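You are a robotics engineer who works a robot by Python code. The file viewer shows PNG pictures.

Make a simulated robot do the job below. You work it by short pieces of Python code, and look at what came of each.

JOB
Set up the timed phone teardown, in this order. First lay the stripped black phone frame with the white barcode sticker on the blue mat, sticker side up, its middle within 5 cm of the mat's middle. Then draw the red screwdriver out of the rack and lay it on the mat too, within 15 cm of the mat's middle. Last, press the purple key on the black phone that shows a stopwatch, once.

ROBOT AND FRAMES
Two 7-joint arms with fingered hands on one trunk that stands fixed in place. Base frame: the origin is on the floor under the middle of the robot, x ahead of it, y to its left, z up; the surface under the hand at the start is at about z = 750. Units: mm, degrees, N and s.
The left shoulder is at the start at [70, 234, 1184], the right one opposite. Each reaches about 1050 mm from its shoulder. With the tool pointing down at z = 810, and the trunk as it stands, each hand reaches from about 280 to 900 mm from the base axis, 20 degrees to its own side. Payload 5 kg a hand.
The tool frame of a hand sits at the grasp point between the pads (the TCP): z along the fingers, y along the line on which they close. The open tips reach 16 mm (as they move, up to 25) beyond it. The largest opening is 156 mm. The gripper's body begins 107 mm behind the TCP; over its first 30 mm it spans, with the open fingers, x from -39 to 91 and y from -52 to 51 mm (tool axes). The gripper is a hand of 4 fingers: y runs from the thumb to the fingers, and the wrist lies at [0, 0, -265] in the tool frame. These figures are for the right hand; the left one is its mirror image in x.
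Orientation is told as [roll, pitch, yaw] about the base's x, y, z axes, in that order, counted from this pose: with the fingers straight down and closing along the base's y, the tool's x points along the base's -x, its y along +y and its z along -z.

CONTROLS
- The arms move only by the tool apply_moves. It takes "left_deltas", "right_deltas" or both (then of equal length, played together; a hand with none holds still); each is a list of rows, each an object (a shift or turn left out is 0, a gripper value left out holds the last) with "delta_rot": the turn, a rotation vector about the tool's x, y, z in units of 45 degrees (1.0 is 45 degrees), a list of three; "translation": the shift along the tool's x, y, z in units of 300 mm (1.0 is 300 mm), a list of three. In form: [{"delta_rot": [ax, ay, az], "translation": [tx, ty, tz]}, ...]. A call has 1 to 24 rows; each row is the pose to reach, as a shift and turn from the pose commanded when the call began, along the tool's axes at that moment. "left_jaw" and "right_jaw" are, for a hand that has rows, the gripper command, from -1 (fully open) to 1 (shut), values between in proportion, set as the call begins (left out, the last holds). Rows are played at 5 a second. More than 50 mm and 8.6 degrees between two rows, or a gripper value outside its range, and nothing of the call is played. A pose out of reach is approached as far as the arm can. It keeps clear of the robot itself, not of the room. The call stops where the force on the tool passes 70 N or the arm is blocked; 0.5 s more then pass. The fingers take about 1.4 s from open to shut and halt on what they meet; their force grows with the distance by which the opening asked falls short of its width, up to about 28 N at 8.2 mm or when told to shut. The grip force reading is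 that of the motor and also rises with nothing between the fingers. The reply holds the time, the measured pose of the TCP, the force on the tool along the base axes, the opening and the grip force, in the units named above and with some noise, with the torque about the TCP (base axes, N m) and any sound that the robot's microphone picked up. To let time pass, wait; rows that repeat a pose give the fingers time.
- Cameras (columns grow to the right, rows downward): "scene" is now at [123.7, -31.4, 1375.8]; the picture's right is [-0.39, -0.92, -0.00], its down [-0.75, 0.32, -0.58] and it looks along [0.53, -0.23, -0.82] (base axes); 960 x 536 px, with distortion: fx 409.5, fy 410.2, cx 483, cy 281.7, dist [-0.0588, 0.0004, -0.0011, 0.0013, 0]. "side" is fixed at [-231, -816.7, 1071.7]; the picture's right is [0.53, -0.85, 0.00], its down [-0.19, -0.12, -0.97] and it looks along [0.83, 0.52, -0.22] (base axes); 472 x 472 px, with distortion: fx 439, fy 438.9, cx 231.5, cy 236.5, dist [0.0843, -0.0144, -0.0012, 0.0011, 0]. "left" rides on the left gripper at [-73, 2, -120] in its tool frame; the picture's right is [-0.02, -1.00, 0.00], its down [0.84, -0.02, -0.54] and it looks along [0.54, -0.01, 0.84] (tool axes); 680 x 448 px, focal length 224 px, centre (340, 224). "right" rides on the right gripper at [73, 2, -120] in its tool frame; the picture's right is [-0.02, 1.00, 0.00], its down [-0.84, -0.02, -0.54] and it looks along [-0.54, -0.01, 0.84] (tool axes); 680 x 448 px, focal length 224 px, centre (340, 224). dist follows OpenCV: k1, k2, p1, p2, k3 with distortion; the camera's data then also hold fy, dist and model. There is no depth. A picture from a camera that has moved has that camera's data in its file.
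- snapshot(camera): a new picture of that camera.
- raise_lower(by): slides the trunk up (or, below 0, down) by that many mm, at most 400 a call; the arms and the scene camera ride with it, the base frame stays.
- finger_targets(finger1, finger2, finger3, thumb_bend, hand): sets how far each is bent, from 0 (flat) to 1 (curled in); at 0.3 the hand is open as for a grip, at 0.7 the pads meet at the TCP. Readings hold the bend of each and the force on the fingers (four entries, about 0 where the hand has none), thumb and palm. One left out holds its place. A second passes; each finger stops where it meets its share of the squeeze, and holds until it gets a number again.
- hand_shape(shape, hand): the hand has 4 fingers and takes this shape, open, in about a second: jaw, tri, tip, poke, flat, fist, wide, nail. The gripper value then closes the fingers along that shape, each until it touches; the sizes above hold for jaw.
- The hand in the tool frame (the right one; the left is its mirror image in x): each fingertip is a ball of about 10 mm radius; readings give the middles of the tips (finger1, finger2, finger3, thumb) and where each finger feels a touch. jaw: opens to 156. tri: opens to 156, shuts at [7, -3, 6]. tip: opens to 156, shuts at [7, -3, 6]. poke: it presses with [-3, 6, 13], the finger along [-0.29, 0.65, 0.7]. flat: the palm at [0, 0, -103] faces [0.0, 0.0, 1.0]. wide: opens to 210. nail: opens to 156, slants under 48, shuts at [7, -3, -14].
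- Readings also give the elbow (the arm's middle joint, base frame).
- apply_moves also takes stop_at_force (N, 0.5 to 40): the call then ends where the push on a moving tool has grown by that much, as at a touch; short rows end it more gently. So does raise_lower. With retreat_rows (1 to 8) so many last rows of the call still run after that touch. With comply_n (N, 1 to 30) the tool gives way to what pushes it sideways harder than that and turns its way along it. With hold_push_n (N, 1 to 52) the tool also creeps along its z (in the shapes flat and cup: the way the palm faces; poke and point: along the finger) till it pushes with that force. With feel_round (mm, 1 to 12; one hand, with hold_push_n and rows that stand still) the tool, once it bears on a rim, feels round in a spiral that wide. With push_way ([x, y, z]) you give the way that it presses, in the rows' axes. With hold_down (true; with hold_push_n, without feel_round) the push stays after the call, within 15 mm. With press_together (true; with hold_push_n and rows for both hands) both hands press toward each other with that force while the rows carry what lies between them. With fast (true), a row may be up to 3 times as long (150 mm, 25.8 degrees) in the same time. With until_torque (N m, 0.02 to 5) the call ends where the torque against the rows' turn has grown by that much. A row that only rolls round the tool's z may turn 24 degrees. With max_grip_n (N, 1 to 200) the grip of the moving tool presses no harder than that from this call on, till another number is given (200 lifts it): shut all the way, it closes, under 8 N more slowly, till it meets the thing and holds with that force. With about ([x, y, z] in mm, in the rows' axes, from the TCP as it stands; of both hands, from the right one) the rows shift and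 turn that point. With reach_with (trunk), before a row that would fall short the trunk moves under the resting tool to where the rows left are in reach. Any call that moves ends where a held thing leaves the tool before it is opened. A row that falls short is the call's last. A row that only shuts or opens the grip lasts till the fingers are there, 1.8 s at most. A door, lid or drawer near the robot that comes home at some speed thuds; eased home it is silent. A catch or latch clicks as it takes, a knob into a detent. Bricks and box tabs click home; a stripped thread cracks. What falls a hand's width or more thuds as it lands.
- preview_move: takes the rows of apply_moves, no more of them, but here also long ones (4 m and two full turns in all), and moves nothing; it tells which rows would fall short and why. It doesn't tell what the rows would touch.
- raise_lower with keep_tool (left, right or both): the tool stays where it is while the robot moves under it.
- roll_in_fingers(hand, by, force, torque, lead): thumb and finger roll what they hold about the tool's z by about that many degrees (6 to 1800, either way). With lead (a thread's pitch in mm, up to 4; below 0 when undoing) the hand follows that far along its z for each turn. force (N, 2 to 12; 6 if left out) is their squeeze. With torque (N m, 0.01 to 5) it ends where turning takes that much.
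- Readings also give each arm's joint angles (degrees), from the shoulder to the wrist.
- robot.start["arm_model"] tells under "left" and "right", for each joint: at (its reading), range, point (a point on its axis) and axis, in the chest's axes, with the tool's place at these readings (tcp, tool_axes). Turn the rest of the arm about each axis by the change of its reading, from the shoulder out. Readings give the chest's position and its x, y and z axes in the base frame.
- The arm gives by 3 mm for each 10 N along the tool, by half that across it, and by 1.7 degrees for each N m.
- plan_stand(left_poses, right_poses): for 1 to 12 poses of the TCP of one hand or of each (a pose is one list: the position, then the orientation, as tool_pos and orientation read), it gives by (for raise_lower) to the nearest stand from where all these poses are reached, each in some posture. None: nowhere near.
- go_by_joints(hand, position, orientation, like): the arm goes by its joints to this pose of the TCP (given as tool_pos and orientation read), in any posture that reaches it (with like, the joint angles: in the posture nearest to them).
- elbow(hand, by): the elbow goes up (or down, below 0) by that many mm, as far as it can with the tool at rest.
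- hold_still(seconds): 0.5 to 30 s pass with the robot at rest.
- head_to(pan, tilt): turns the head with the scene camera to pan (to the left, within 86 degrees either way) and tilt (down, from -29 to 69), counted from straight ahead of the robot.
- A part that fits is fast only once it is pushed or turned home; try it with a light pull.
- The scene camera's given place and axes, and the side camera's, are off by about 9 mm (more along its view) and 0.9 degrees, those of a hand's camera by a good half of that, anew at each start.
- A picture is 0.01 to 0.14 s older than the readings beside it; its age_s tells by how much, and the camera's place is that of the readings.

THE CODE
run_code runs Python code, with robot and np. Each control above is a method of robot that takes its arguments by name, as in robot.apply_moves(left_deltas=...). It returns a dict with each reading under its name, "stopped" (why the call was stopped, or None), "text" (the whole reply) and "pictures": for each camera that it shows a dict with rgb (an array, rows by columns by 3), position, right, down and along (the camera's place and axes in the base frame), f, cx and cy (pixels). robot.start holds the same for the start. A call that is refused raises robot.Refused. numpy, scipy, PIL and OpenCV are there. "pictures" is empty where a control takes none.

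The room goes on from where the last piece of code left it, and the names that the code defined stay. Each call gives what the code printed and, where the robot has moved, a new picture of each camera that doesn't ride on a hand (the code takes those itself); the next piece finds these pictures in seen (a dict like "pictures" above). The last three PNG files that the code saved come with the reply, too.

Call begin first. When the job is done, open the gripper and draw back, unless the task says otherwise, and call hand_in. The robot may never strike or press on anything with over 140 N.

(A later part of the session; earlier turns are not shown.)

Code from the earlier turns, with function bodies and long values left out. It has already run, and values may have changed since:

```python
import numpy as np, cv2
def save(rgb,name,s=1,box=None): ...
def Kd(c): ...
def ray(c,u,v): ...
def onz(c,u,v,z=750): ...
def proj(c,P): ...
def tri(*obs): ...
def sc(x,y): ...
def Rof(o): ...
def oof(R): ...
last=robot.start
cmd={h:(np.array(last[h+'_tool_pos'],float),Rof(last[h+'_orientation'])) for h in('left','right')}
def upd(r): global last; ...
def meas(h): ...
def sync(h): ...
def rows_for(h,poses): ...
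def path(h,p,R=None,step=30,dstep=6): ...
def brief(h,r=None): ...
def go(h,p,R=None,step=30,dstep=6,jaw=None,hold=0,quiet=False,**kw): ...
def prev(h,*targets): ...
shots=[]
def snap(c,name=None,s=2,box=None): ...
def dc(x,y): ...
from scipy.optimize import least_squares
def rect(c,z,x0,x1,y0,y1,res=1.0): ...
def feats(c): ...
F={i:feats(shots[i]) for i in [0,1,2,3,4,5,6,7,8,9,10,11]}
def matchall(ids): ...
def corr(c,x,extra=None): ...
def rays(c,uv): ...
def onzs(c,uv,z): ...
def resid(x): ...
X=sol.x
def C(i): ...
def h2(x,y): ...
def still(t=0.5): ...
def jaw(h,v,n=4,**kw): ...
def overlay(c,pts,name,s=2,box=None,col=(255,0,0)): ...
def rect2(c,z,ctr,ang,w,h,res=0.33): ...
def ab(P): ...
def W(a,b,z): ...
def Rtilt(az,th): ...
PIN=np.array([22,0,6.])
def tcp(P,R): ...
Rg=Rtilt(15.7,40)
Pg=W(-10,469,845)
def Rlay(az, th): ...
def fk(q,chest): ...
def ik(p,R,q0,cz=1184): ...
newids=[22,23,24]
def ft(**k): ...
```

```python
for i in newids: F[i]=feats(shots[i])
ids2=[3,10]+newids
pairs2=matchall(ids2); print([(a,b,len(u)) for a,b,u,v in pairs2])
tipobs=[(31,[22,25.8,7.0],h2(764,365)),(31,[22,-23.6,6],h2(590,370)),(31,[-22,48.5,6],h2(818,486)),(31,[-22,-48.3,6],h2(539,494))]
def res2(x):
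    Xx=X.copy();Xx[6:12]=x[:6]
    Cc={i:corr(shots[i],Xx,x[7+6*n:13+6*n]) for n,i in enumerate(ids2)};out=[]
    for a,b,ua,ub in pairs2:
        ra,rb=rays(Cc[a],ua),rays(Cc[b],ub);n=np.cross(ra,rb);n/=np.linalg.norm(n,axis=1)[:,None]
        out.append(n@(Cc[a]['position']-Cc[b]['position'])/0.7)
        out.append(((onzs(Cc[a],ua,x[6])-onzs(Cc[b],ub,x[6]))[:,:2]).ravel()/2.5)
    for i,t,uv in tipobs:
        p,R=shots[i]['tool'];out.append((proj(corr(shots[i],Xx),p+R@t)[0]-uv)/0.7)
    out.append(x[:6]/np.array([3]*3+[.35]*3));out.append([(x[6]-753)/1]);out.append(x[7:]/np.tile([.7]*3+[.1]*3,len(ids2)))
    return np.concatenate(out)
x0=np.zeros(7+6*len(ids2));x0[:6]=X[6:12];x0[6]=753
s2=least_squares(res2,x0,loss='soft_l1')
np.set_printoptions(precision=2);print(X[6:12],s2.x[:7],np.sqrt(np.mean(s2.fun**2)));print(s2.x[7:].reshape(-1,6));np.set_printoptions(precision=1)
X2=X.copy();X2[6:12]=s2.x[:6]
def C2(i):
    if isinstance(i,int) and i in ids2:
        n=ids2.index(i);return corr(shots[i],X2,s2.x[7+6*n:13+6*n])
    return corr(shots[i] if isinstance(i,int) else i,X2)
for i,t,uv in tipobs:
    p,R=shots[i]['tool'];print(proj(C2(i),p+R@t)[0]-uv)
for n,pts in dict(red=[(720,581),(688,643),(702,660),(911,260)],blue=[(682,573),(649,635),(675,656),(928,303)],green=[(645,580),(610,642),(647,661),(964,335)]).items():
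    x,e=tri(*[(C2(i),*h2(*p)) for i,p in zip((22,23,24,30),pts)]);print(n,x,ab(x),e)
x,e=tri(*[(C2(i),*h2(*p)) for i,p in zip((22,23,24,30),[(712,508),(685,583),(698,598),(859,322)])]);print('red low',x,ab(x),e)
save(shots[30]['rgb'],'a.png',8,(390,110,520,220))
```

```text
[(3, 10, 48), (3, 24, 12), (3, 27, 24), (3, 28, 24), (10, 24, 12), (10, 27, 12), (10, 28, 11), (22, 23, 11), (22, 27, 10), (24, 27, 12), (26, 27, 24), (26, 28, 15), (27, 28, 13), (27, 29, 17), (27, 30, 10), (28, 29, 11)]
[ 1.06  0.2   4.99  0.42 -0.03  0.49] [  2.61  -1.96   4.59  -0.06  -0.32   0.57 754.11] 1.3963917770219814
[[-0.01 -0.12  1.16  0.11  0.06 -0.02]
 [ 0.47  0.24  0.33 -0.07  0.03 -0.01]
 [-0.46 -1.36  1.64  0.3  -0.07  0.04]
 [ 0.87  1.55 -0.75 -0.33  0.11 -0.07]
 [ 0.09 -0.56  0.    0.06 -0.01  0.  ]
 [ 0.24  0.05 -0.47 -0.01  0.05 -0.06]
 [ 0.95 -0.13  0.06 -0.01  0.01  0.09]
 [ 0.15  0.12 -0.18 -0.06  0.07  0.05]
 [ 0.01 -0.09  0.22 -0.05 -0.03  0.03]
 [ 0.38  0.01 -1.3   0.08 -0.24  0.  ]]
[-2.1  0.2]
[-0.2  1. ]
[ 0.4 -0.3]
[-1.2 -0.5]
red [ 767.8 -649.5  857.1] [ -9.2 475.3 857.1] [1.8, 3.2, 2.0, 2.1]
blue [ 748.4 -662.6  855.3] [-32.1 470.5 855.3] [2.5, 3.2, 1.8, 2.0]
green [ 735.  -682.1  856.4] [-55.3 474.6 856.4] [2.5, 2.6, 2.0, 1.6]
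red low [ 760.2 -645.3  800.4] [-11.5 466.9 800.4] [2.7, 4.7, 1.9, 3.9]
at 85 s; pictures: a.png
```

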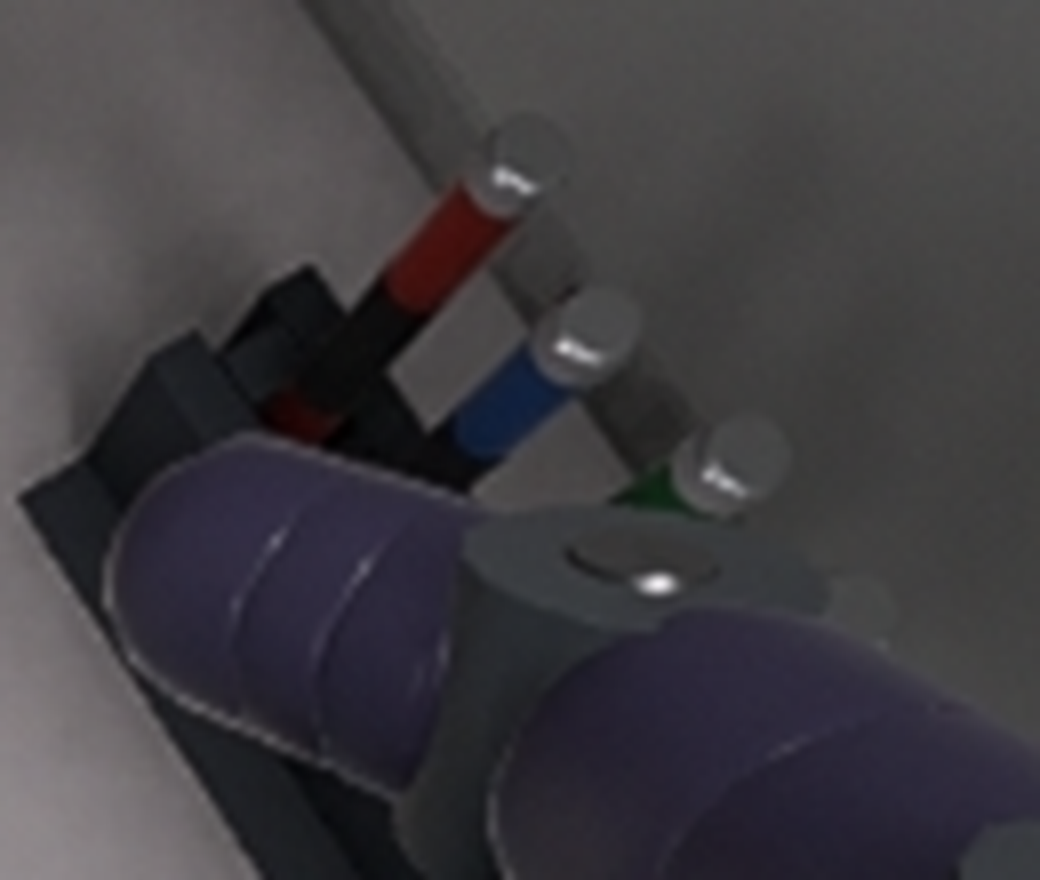

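```python
r=upd(robot.elbow(hand='right',by=110));print(r['right_elbow'],r['right_joint angles'],r['stopped'])
prev('right',(tcp(W(-10,472,930),Rg),Rg),(tcp(W(-10,472,845),Rg),Rg))
go('right',tcp(W(-10,440,935),Rg),Rg,step=20); still(); Pa=snap('right','a.png')
go('right',tcp(W(-10,472,915),Rg),Rg,step=10,stop_at_force=4); still(); Pb=snap('right','b.png')
print(last['right_elbow'],last['right_joint angles'])
```

```text
[47.4, -581.9, 1121.5] [-43.1, 76.9, 44.2, 91.3, -81.0, 54.3, -119.6] None
every row is in reach
right fingertips at the last pose, as now bent (base frame): [[770.0, -670.0, 843.0], [744.0, -703.0, 815.0], [718.0, -611.0, 815.0], [757.0, -626.0, 843.0]]
right t 88.8 pos [722.0, -630.0, 923.9] ori [0.0, 40.0, -164.0] F [-0.3, 0.2, 0.4] w 31.6 gf 0.0 ff [0.1, 0.0, 0.0, 0.0, 0.0, 0.0] stop None
shot 33 right
right t 91.3 pos [745.4, -653.9, 901.6] ori [0.0, 40.0, -164.0] F [-0.3, 0.2, 0.2] w 31.6 gf 0.0 ff [0.0, 0.0, 0.1, 0.0, 0.0, 0.1] stop None
shot 34 right
[195.5, -560.9, 1219.9] [-58.5, 108.8, 25.4, 59.7, -23.6, 40.2, -153.2]
at 92 s; pictures: scene, side, a.png, b.png
```

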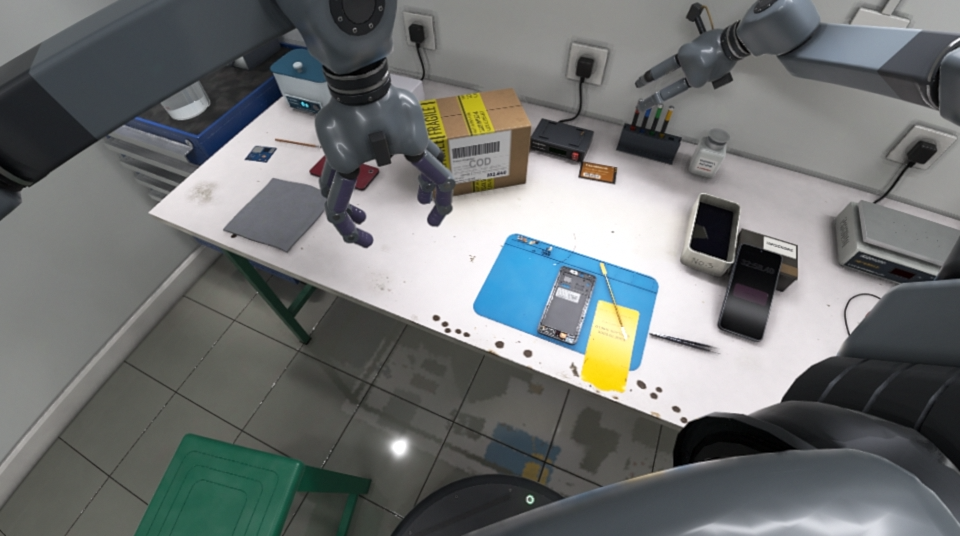

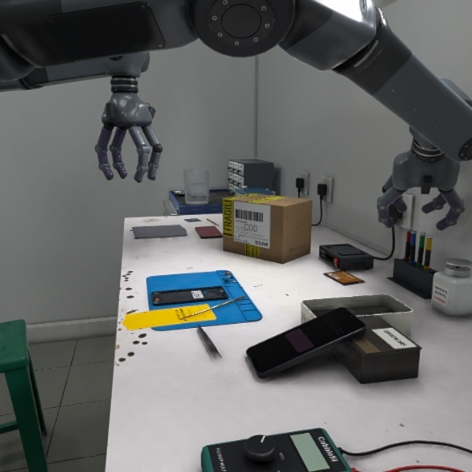

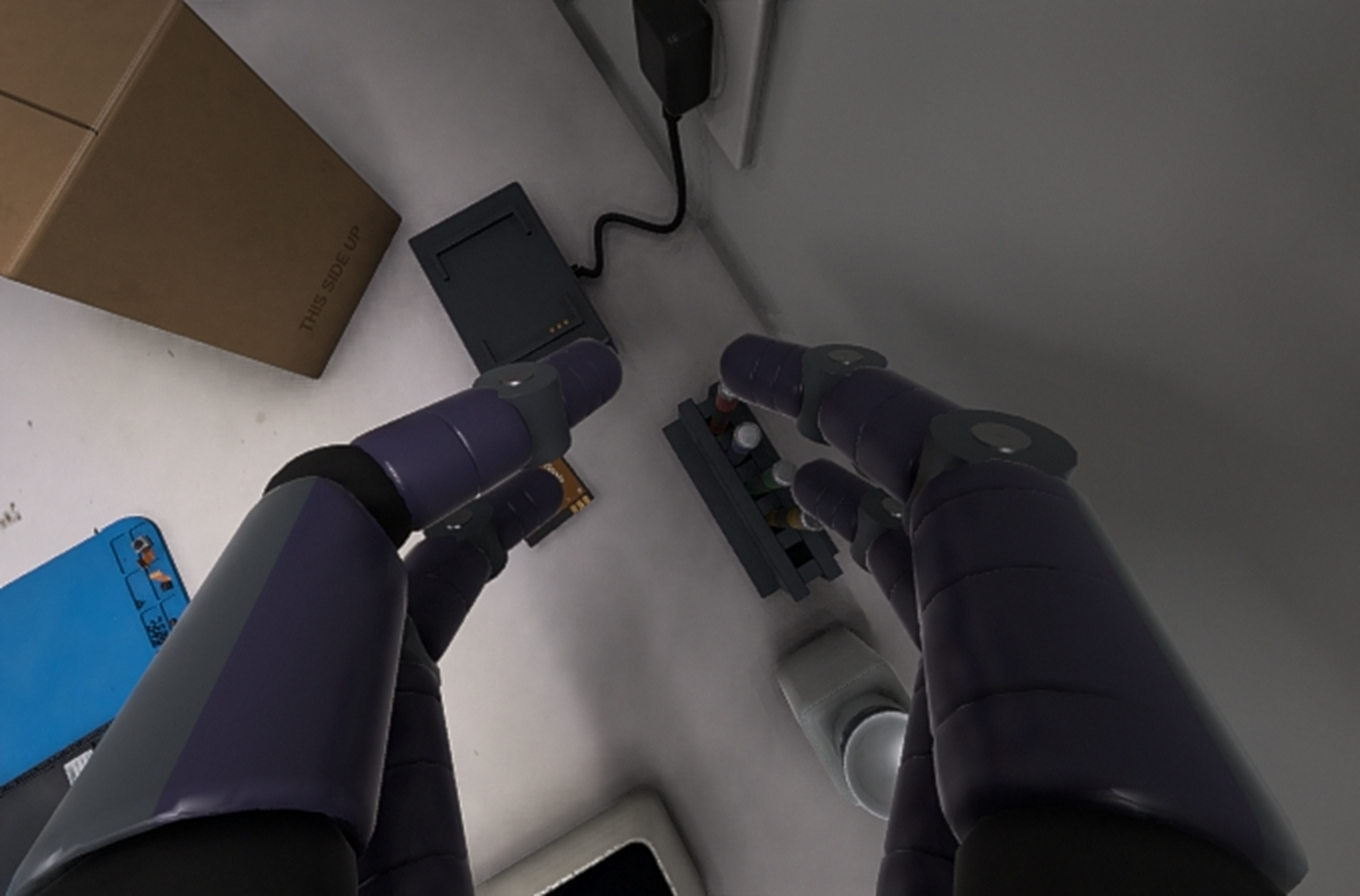

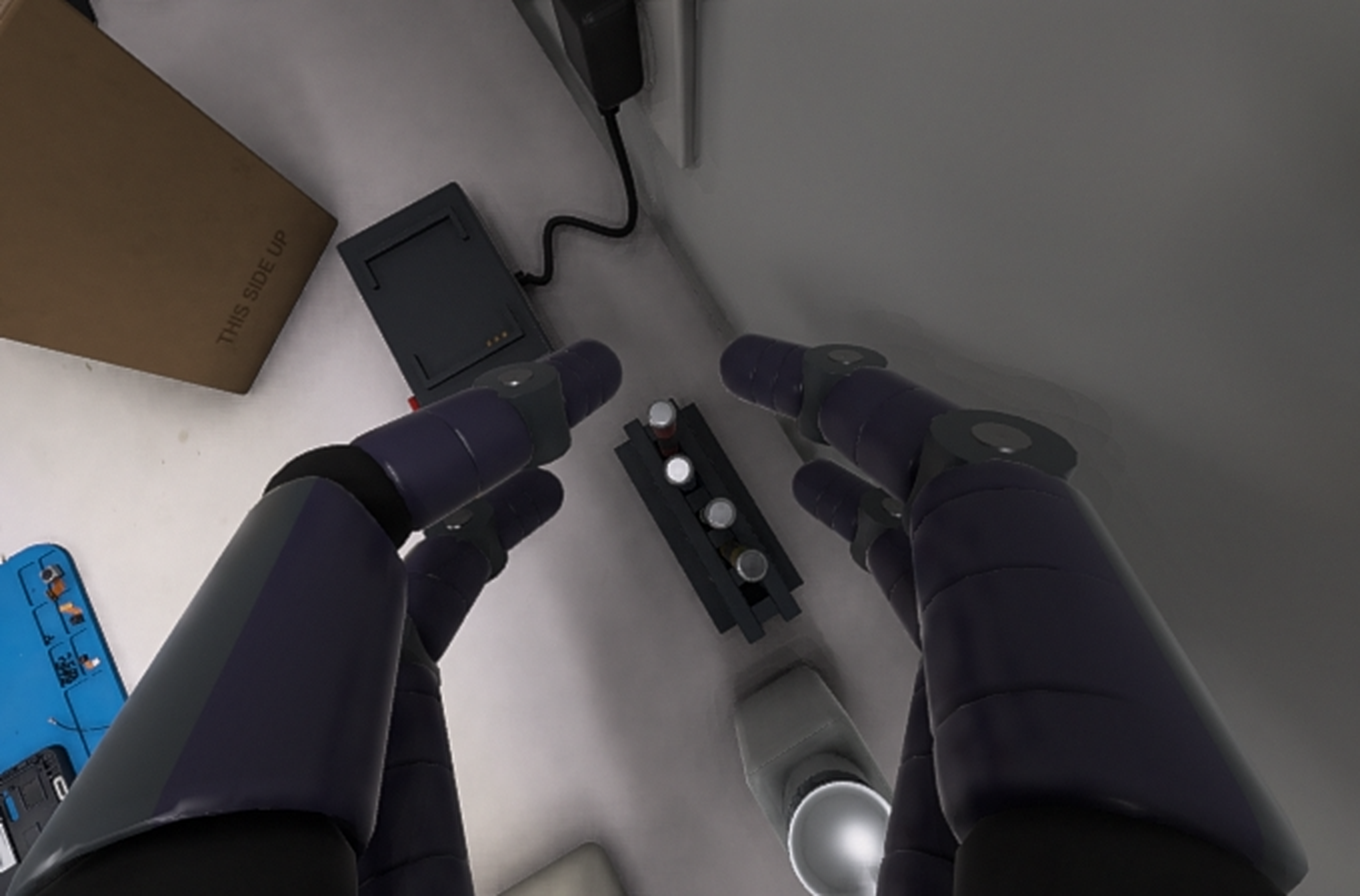

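```python
print('red',ab(onz(C2(34),*h2(660.5,412),862)),'blue',ab(onz(C2(34),*h2(678,469),862)))
x,e=tri((C2(34),*h2(660.5,412)),(C2(30),455.5,128.9));print(ab(x),e)
x,e=tri((C2(34),*h2(678,469)),(C2(30),390+597/8-.5,110+325/8-.5));print(ab(x),e)
x,e=tri((C2(34),*h2(678,469)),(C2(33),*h2(747,435)));print(ab(x),e)
def pinch(): 
    p,R=meas('right');return p+R@PIN
print(ab(pinch()))
go('right',tcp(W(-10,469,880),Rg),Rg,step=5,stop_at_force=3); still(); P=snap('right')
print(ab(pinch()),last['right_joint angles'])
print('proj',proj(C2(P),[pinch(),W(*ab(pinch())[:2],862),W(*ab(pinch())[:2],800)]))
save(P['rgb'],'a.png',6,(240,130,450,310))
```

```text
red [ -8.8 464.6 862. ] blue [-31.7 458.7 862. ]
[-10.8 464.2 869.9] [0.3, 0.3]
[-32.7 458.6 870.1] [0.4, 0.4]
[-32.2 458.6 868.6] [0.0, 0.0]
[-10.1 472.8 911.4]
right t 93.8 pos [742.9, -651.4, 868.5] ori [0.0, 40.0, -164.1] F [-0.2, 0.0, -0.2] w 31.6 gf 0.2 ff [0.0, 0.0, 0.1, 0.1, 0.0, 0.1] stop None
shot 35 right
[-10.1 469.1 878.1] [-62.2, 109.6, 24.1, 60.3, -17.3, 36.8, -157.9]
proj [[334.3 183. ]
 [335.5 190.6]
 [338.2 208.8]]
at 94 s; pictures: scene, side, a.png
```

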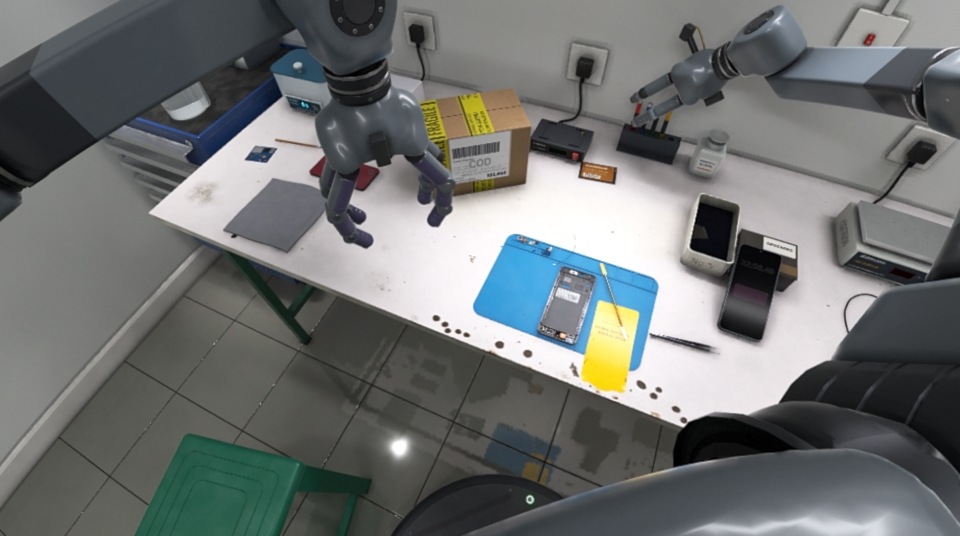

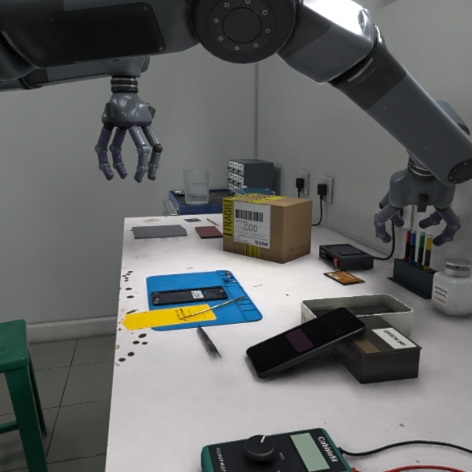

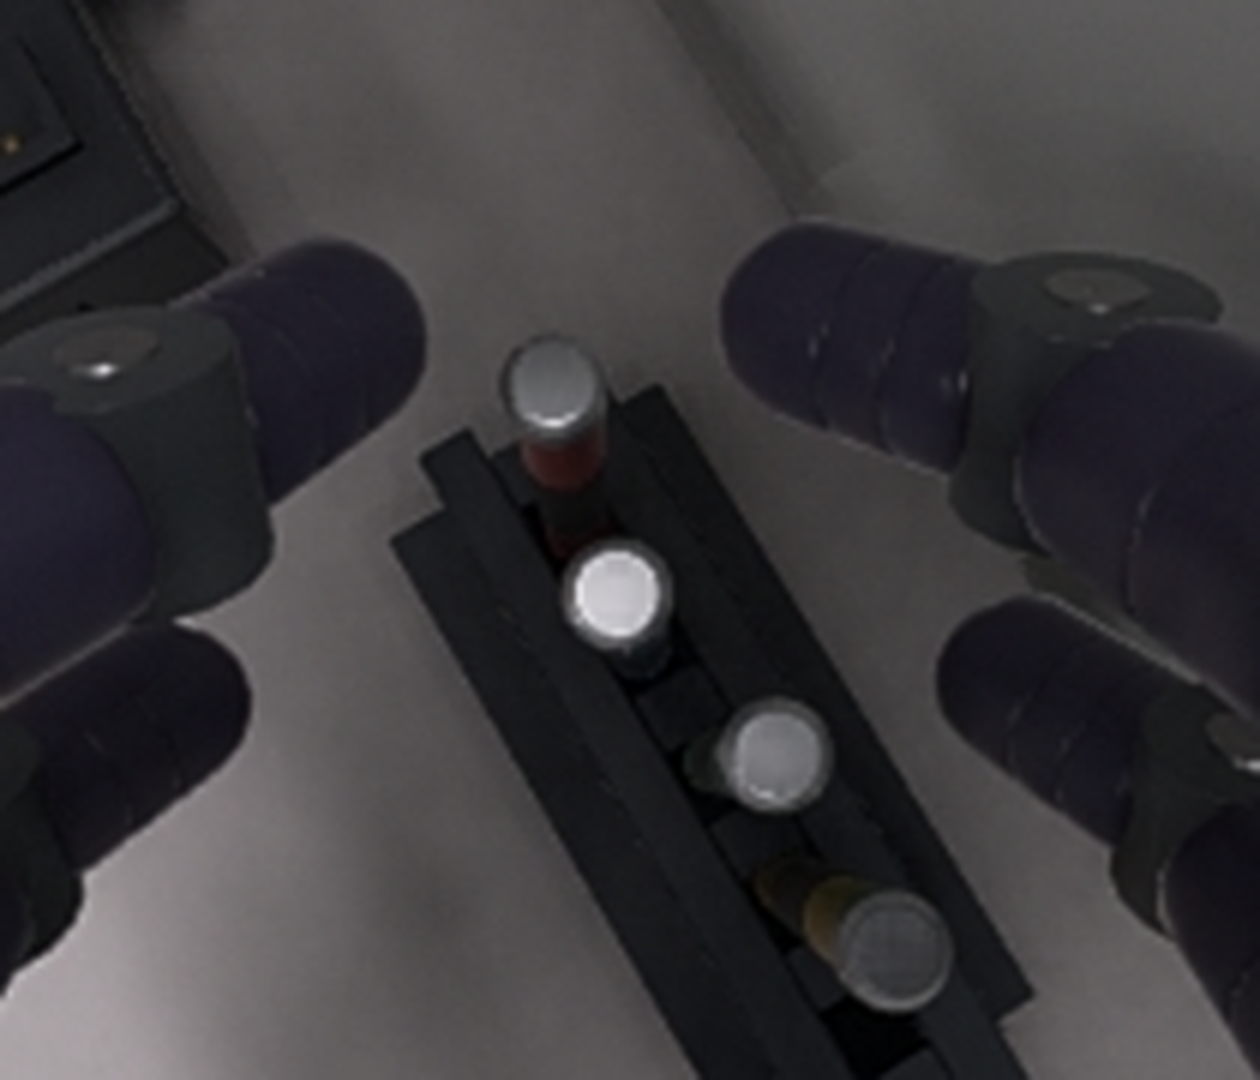

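```python
def z6(x,y): return (240+x/6-.42,130+y/6-.42)
top=onz(C2(35),*z6(552,385),869); low=onz(C2(35),*z6(581,535),802)
print(ab(top),ab(low))
t=(869-842)/(869-802); G=top+(low-top)*t; print(ab(G),ab(pinch()))
off=tcp(G,Rg)-meas('right')[0]
tgt=cmd['right'][0]+off
go('right',[tgt[0],tgt[1],cmd['right'][0][2]-5],step=3,stop_at_force=2.5)
go('right',tgt,step=3,stop_at_force=2.5); still(); P=snap('right')
print(ab(pinch()),last['right_joint angles'],last.get('right_touch'))
save(P['rgb'],'a.png',6,(240,110,450,290))
save(snap('scene')['rgb'],'b.png',8,(600,60,740,180))
```

```text
[-12.3 465.3 869. ] [-17.3 462.8 802. ]
[-14.3 464.3 842. ] [-10.1 469.1 878.1]
right t 95.3 pos [735.1, -651.1, 863.6] ori [0.2, 40.1, -164.0] F [-0.1, 0.2, 0.6] w 31.6 gf 0.0 ff [0.0, 0.0, 0.0, 0.1, 0.0, 0.0] stop None
right t 97.9 pos [734.8, -649.9, 831.1] ori [0.1, 40.0, -164.0] F [0.2, -0.9, 0.0] w 31.6 gf 0.0 ff [0.1, 0.0, 0.2, 0.0, 0.0, 0.1] stop None
shot 36 right
[-14.6 462.4 840.6] [-67.5, 109.8, 24.7, 61.0, -10.7, 33.5, -164.0] None
shot 37 scene
at 98 s; pictures: scene, side, a.png, b.png
```

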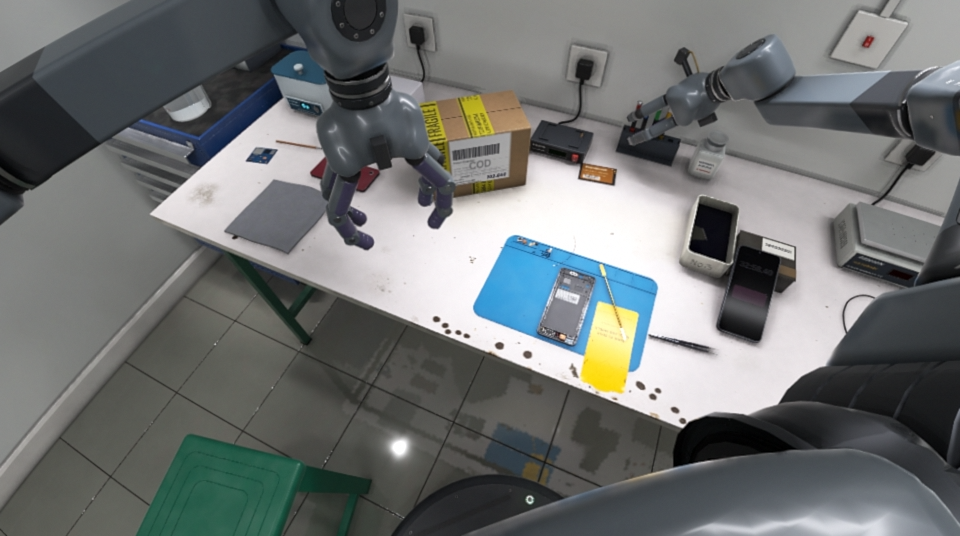

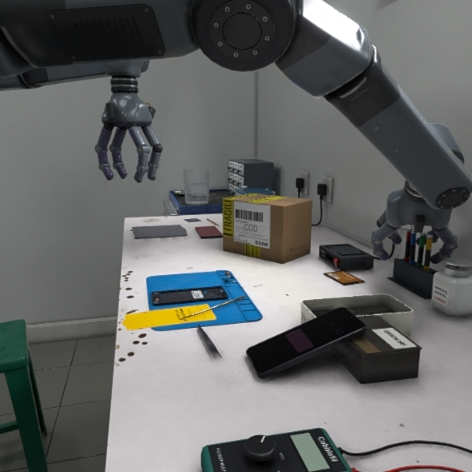

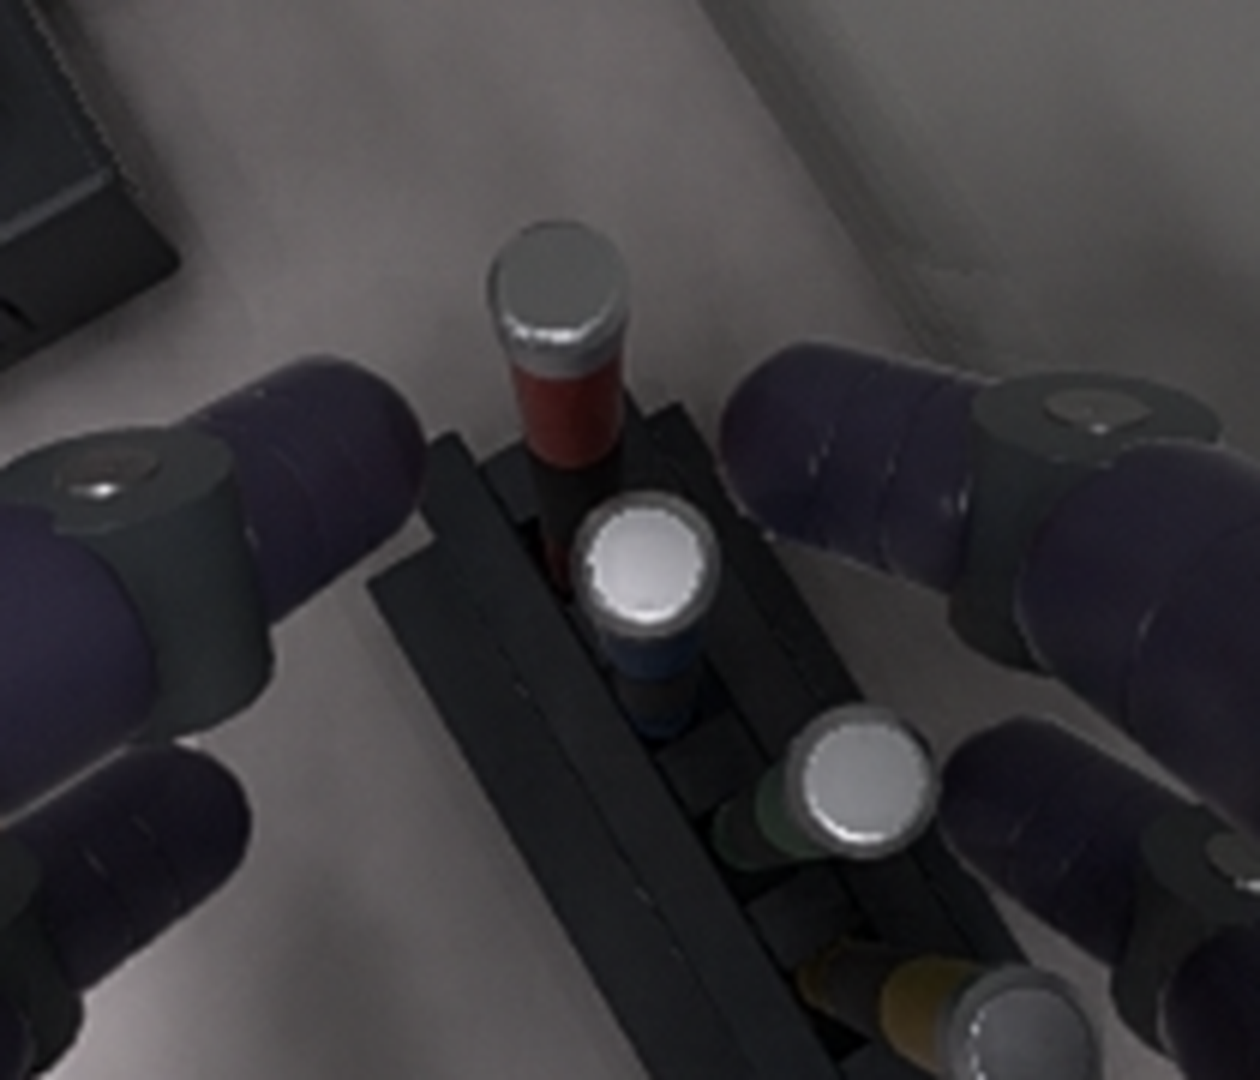

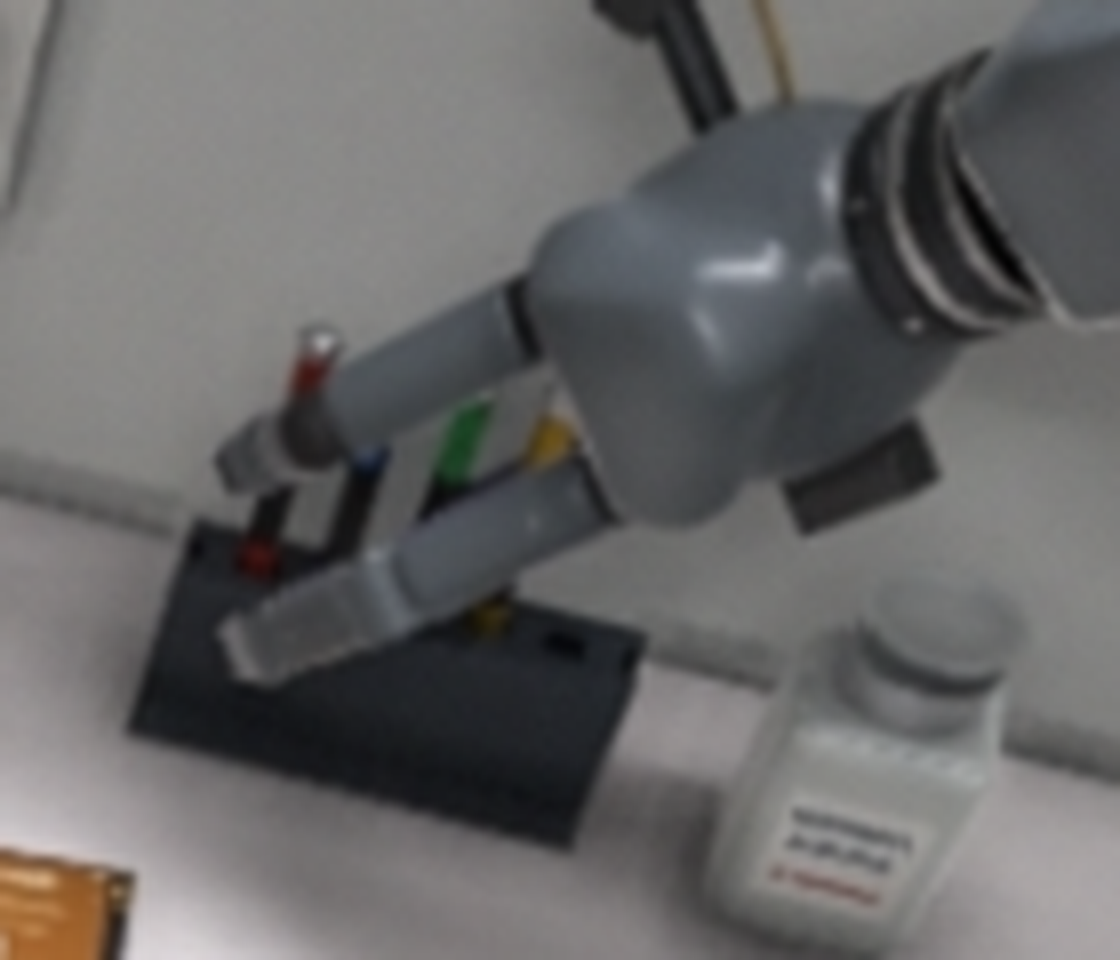

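```python
def z6b(x,y): return (240+x/6-.42,110+y/6-.42)
c=C2(36)
x,e=tri((c,*z6b(558,281)),(C2(30),455.5,128.9),(C2(33),*h2(731,385)));print('top',ab(x),e)
x2,e=tri((c,*z6b(572,421)),(C2(30),390+418/8-.44,110+282/8-.44));print('boundary',ab(x2),e)
pz=pinch()[2]
pm=onz(c,*z6b(574,448),pz); print('pinch seen',ab(pm),'nominal',ab(pinch()))
A=onz(c,*z6b(558,281),x[2]);B=onz(c,*z6b(572,421),x2[2]);Q=A+(B-A)*(A[2]-pz)/(A[2]-B[2])
print('axis at pinch height',ab(Q),'offset',Q-pm,'tool',Rg.T@(Q-pm))
```

```text
top [-10.7 465.2 868. ] [0.6, 0.3, 0.8]
boundary [-11.5 465.  836.8] [0.3, 0.3]
pinch seen [-15.4 463.2 840.6] nominal [-14.6 462.4 840.6]
axis at pinch height [-11.7 465.  840.6] offset [3.8 1.3 0. ] tool [ 3.1 -0.2  2.6]
at 98 s; pictures: none, as the robot has not moved
```

```python
go('right',cmd['right'][0]+np.array([3.6,1.2,0.5]),step=2,hold=2,max_grip_n=16); still(); P=snap('right')
save(P['rgb'],'a.png',6,(240,110,450,290))
ft(finger1=0.655,thumb_bend=0.655)
ft(finger1=0.74,thumb_bend=0.74); still(); brief('right'); print(last.get('right_touch'),last['right_fingertips'])
P=snap('right');save(P['rgb'],'b.png',6,(240,110,450,290))
```

```text
right t 99.3 pos [738.1, -649.7, 831.8] ori [0.1, 40.0, -164.1] F [-0.1, 0.0, -0.7] w 31.6 gf 0.0 ff [0.1, 0.0, 0.1, 0.0, 0.0, 0.0] stop None
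shot 38 right
[[23.3, 18.9, 5.4], [-22.0, 48.5, 6.4], [-21.5, -47.9, 5.7], [21.8, -19.2, 4.7]] [0.65, 0.5, 0.5, 0.65] 23.7 0.0 [0.0, 0.0, 0.0, 0.1, 0.0, 0.0] None None
[[21.9, 17.2, 4.1], [-22.0, 48.5, 6.4], [-21.5, -47.9, 5.7], [21.6, -6.1, 5.4]] [0.66, 0.5, 0.5, 0.71] 8.8 8.2 [8.2, 0.0, 0.0, 0.1, 8.4, 0.1] [[24.2, 11.0, 6.4], None, None, [23.4, 0.9, 6.4]] None
right t 102.3 pos [738.2, -649.5, 832.0] ori [0.0, 40.0, -164.1] F [0.1, 0.8, 0.0] w 8.8 gf 7.9 ff [8.1, 0.0, 0.0, 0.0, 8.2, 0.0] stop None
[[23.5, 9.8, 5.8], None, None, [23.3, -0.4, 6.8]] [[21.9, 17.2, 4.1], [-22.0, 48.5, 6.4], [-21.5, -47.9, 5.7], [21.6, -6.1, 5.4]]
shot 39 right
at 102 s; pictures: scene, side, a.png, b.png
```

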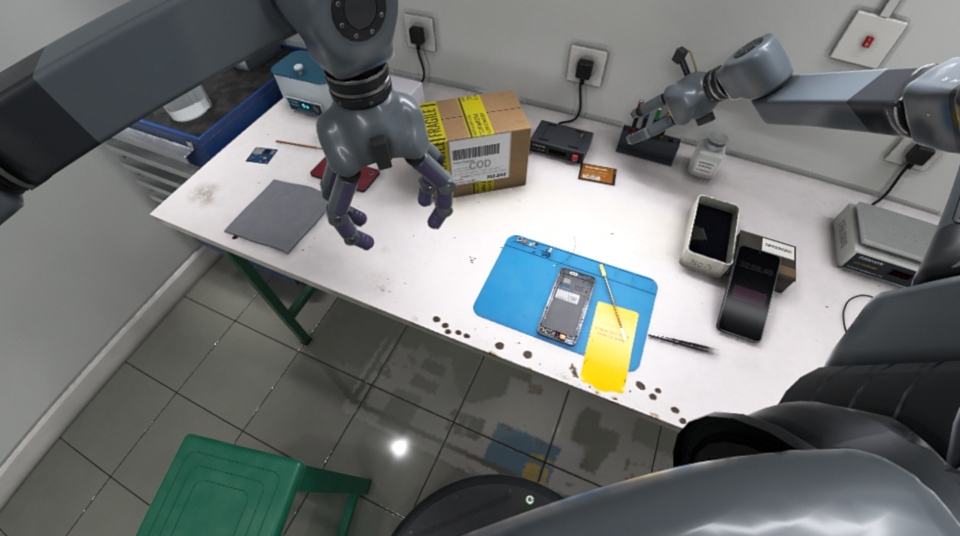

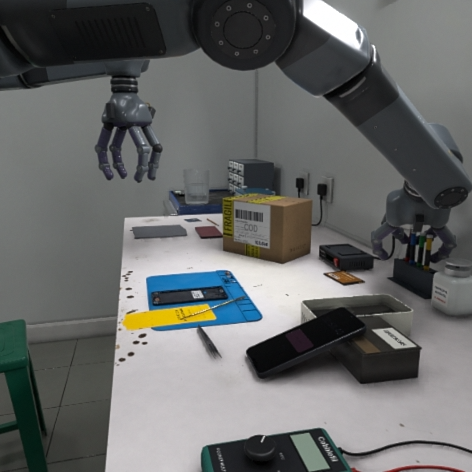

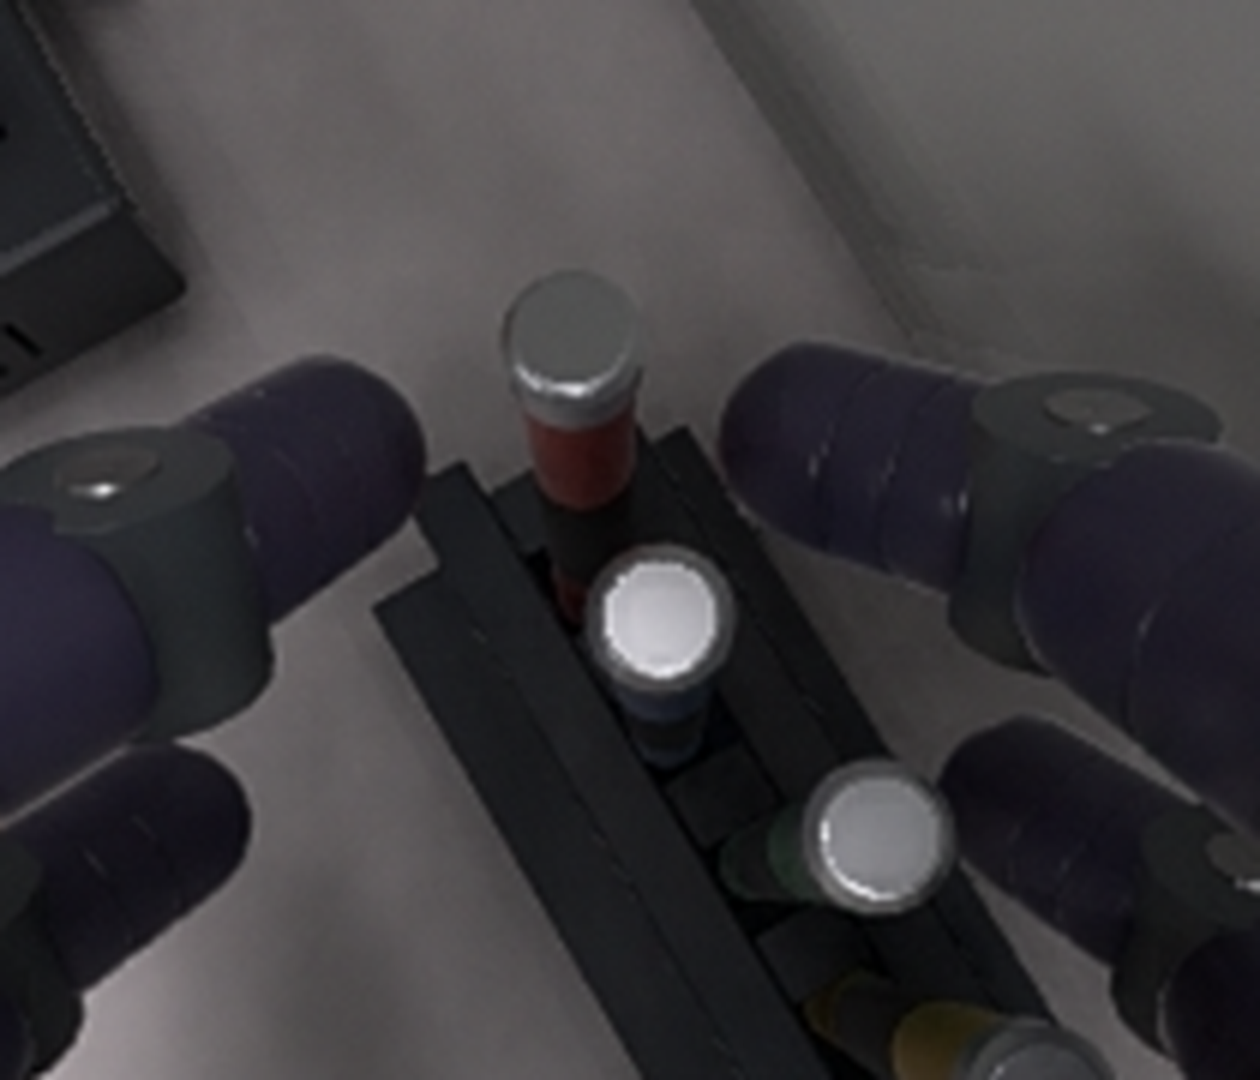

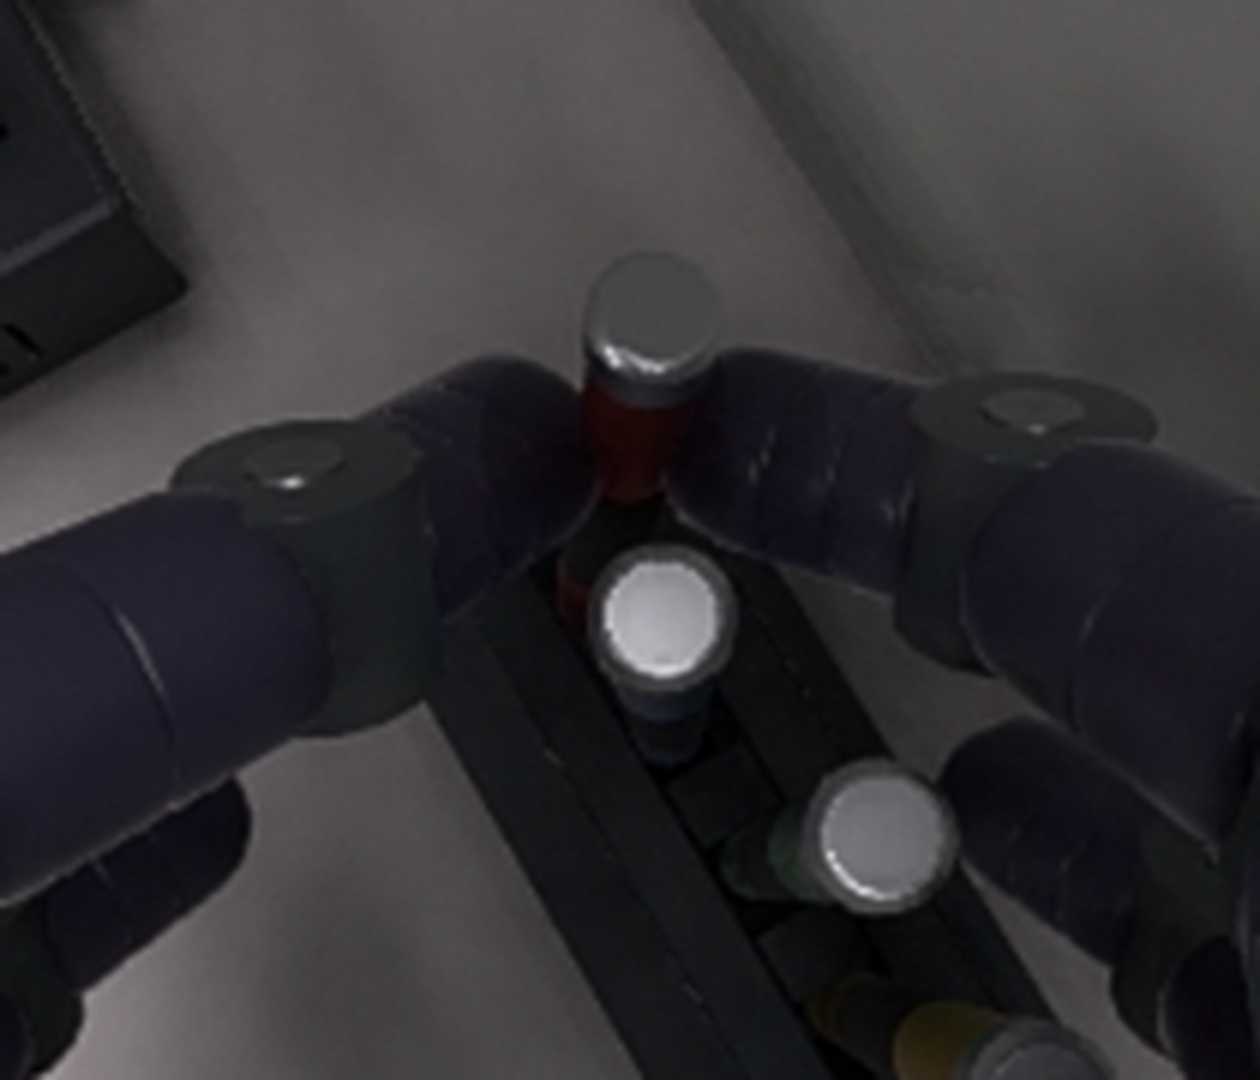

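```python
go('right',cmd['right'][0]-Rg[:,1]*4.5,step=1.5,hold=1,stop_at_force=3)
P=snap('right');save(P['rgb'],'a.png',6,(240,110,450,290))
go('right',cmd['right'][0]+[0,0,20],step=2.5,stop_at_force=3); still(); brief('right'); print(last.get('right_touch'))
P=snap('right');save(P['rgb'],'b.png',6,(240,110,450,290))
save(snap('side')['rgb'],'c.png',8,(360,180,472,310))
```

```text
right t 103.3 pos [738.1, -646.4, 831.9] ori [0.1, 40.0, -164.1] F [-0.2, -0.1, 0.0] w 8.8 gf 7.9 ff [8.1, 0.0, 0.1, 0.0, 7.7, 0.1] stop None
shot 40 right
right t 105.4 pos [736.6, -645.2, 854.0] ori [0.1, 40.0, -164.1] F [0.4, -0.3, 0.2] w 8.8 gf 8.3 ff [8.1, 0.0, 0.0, 0.0, 7.7, 0.1] stop None
right t 105.9 pos [736.6, -645.2, 854.0] ori [0.1, 40.0, -164.1] F [0.0, -0.4, -0.3] w 8.8 gf 8.0 ff [8.0, 0.1, 0.0, 0.0, 7.7, 0.0] stop None
[[24.0, 10.4, 5.8], None, None, [23.1, 0.0, 7.0]]
shot 41 right
shot 42 side
at 106 s; pictures: scene, side, a.png, b.png, c.png
```

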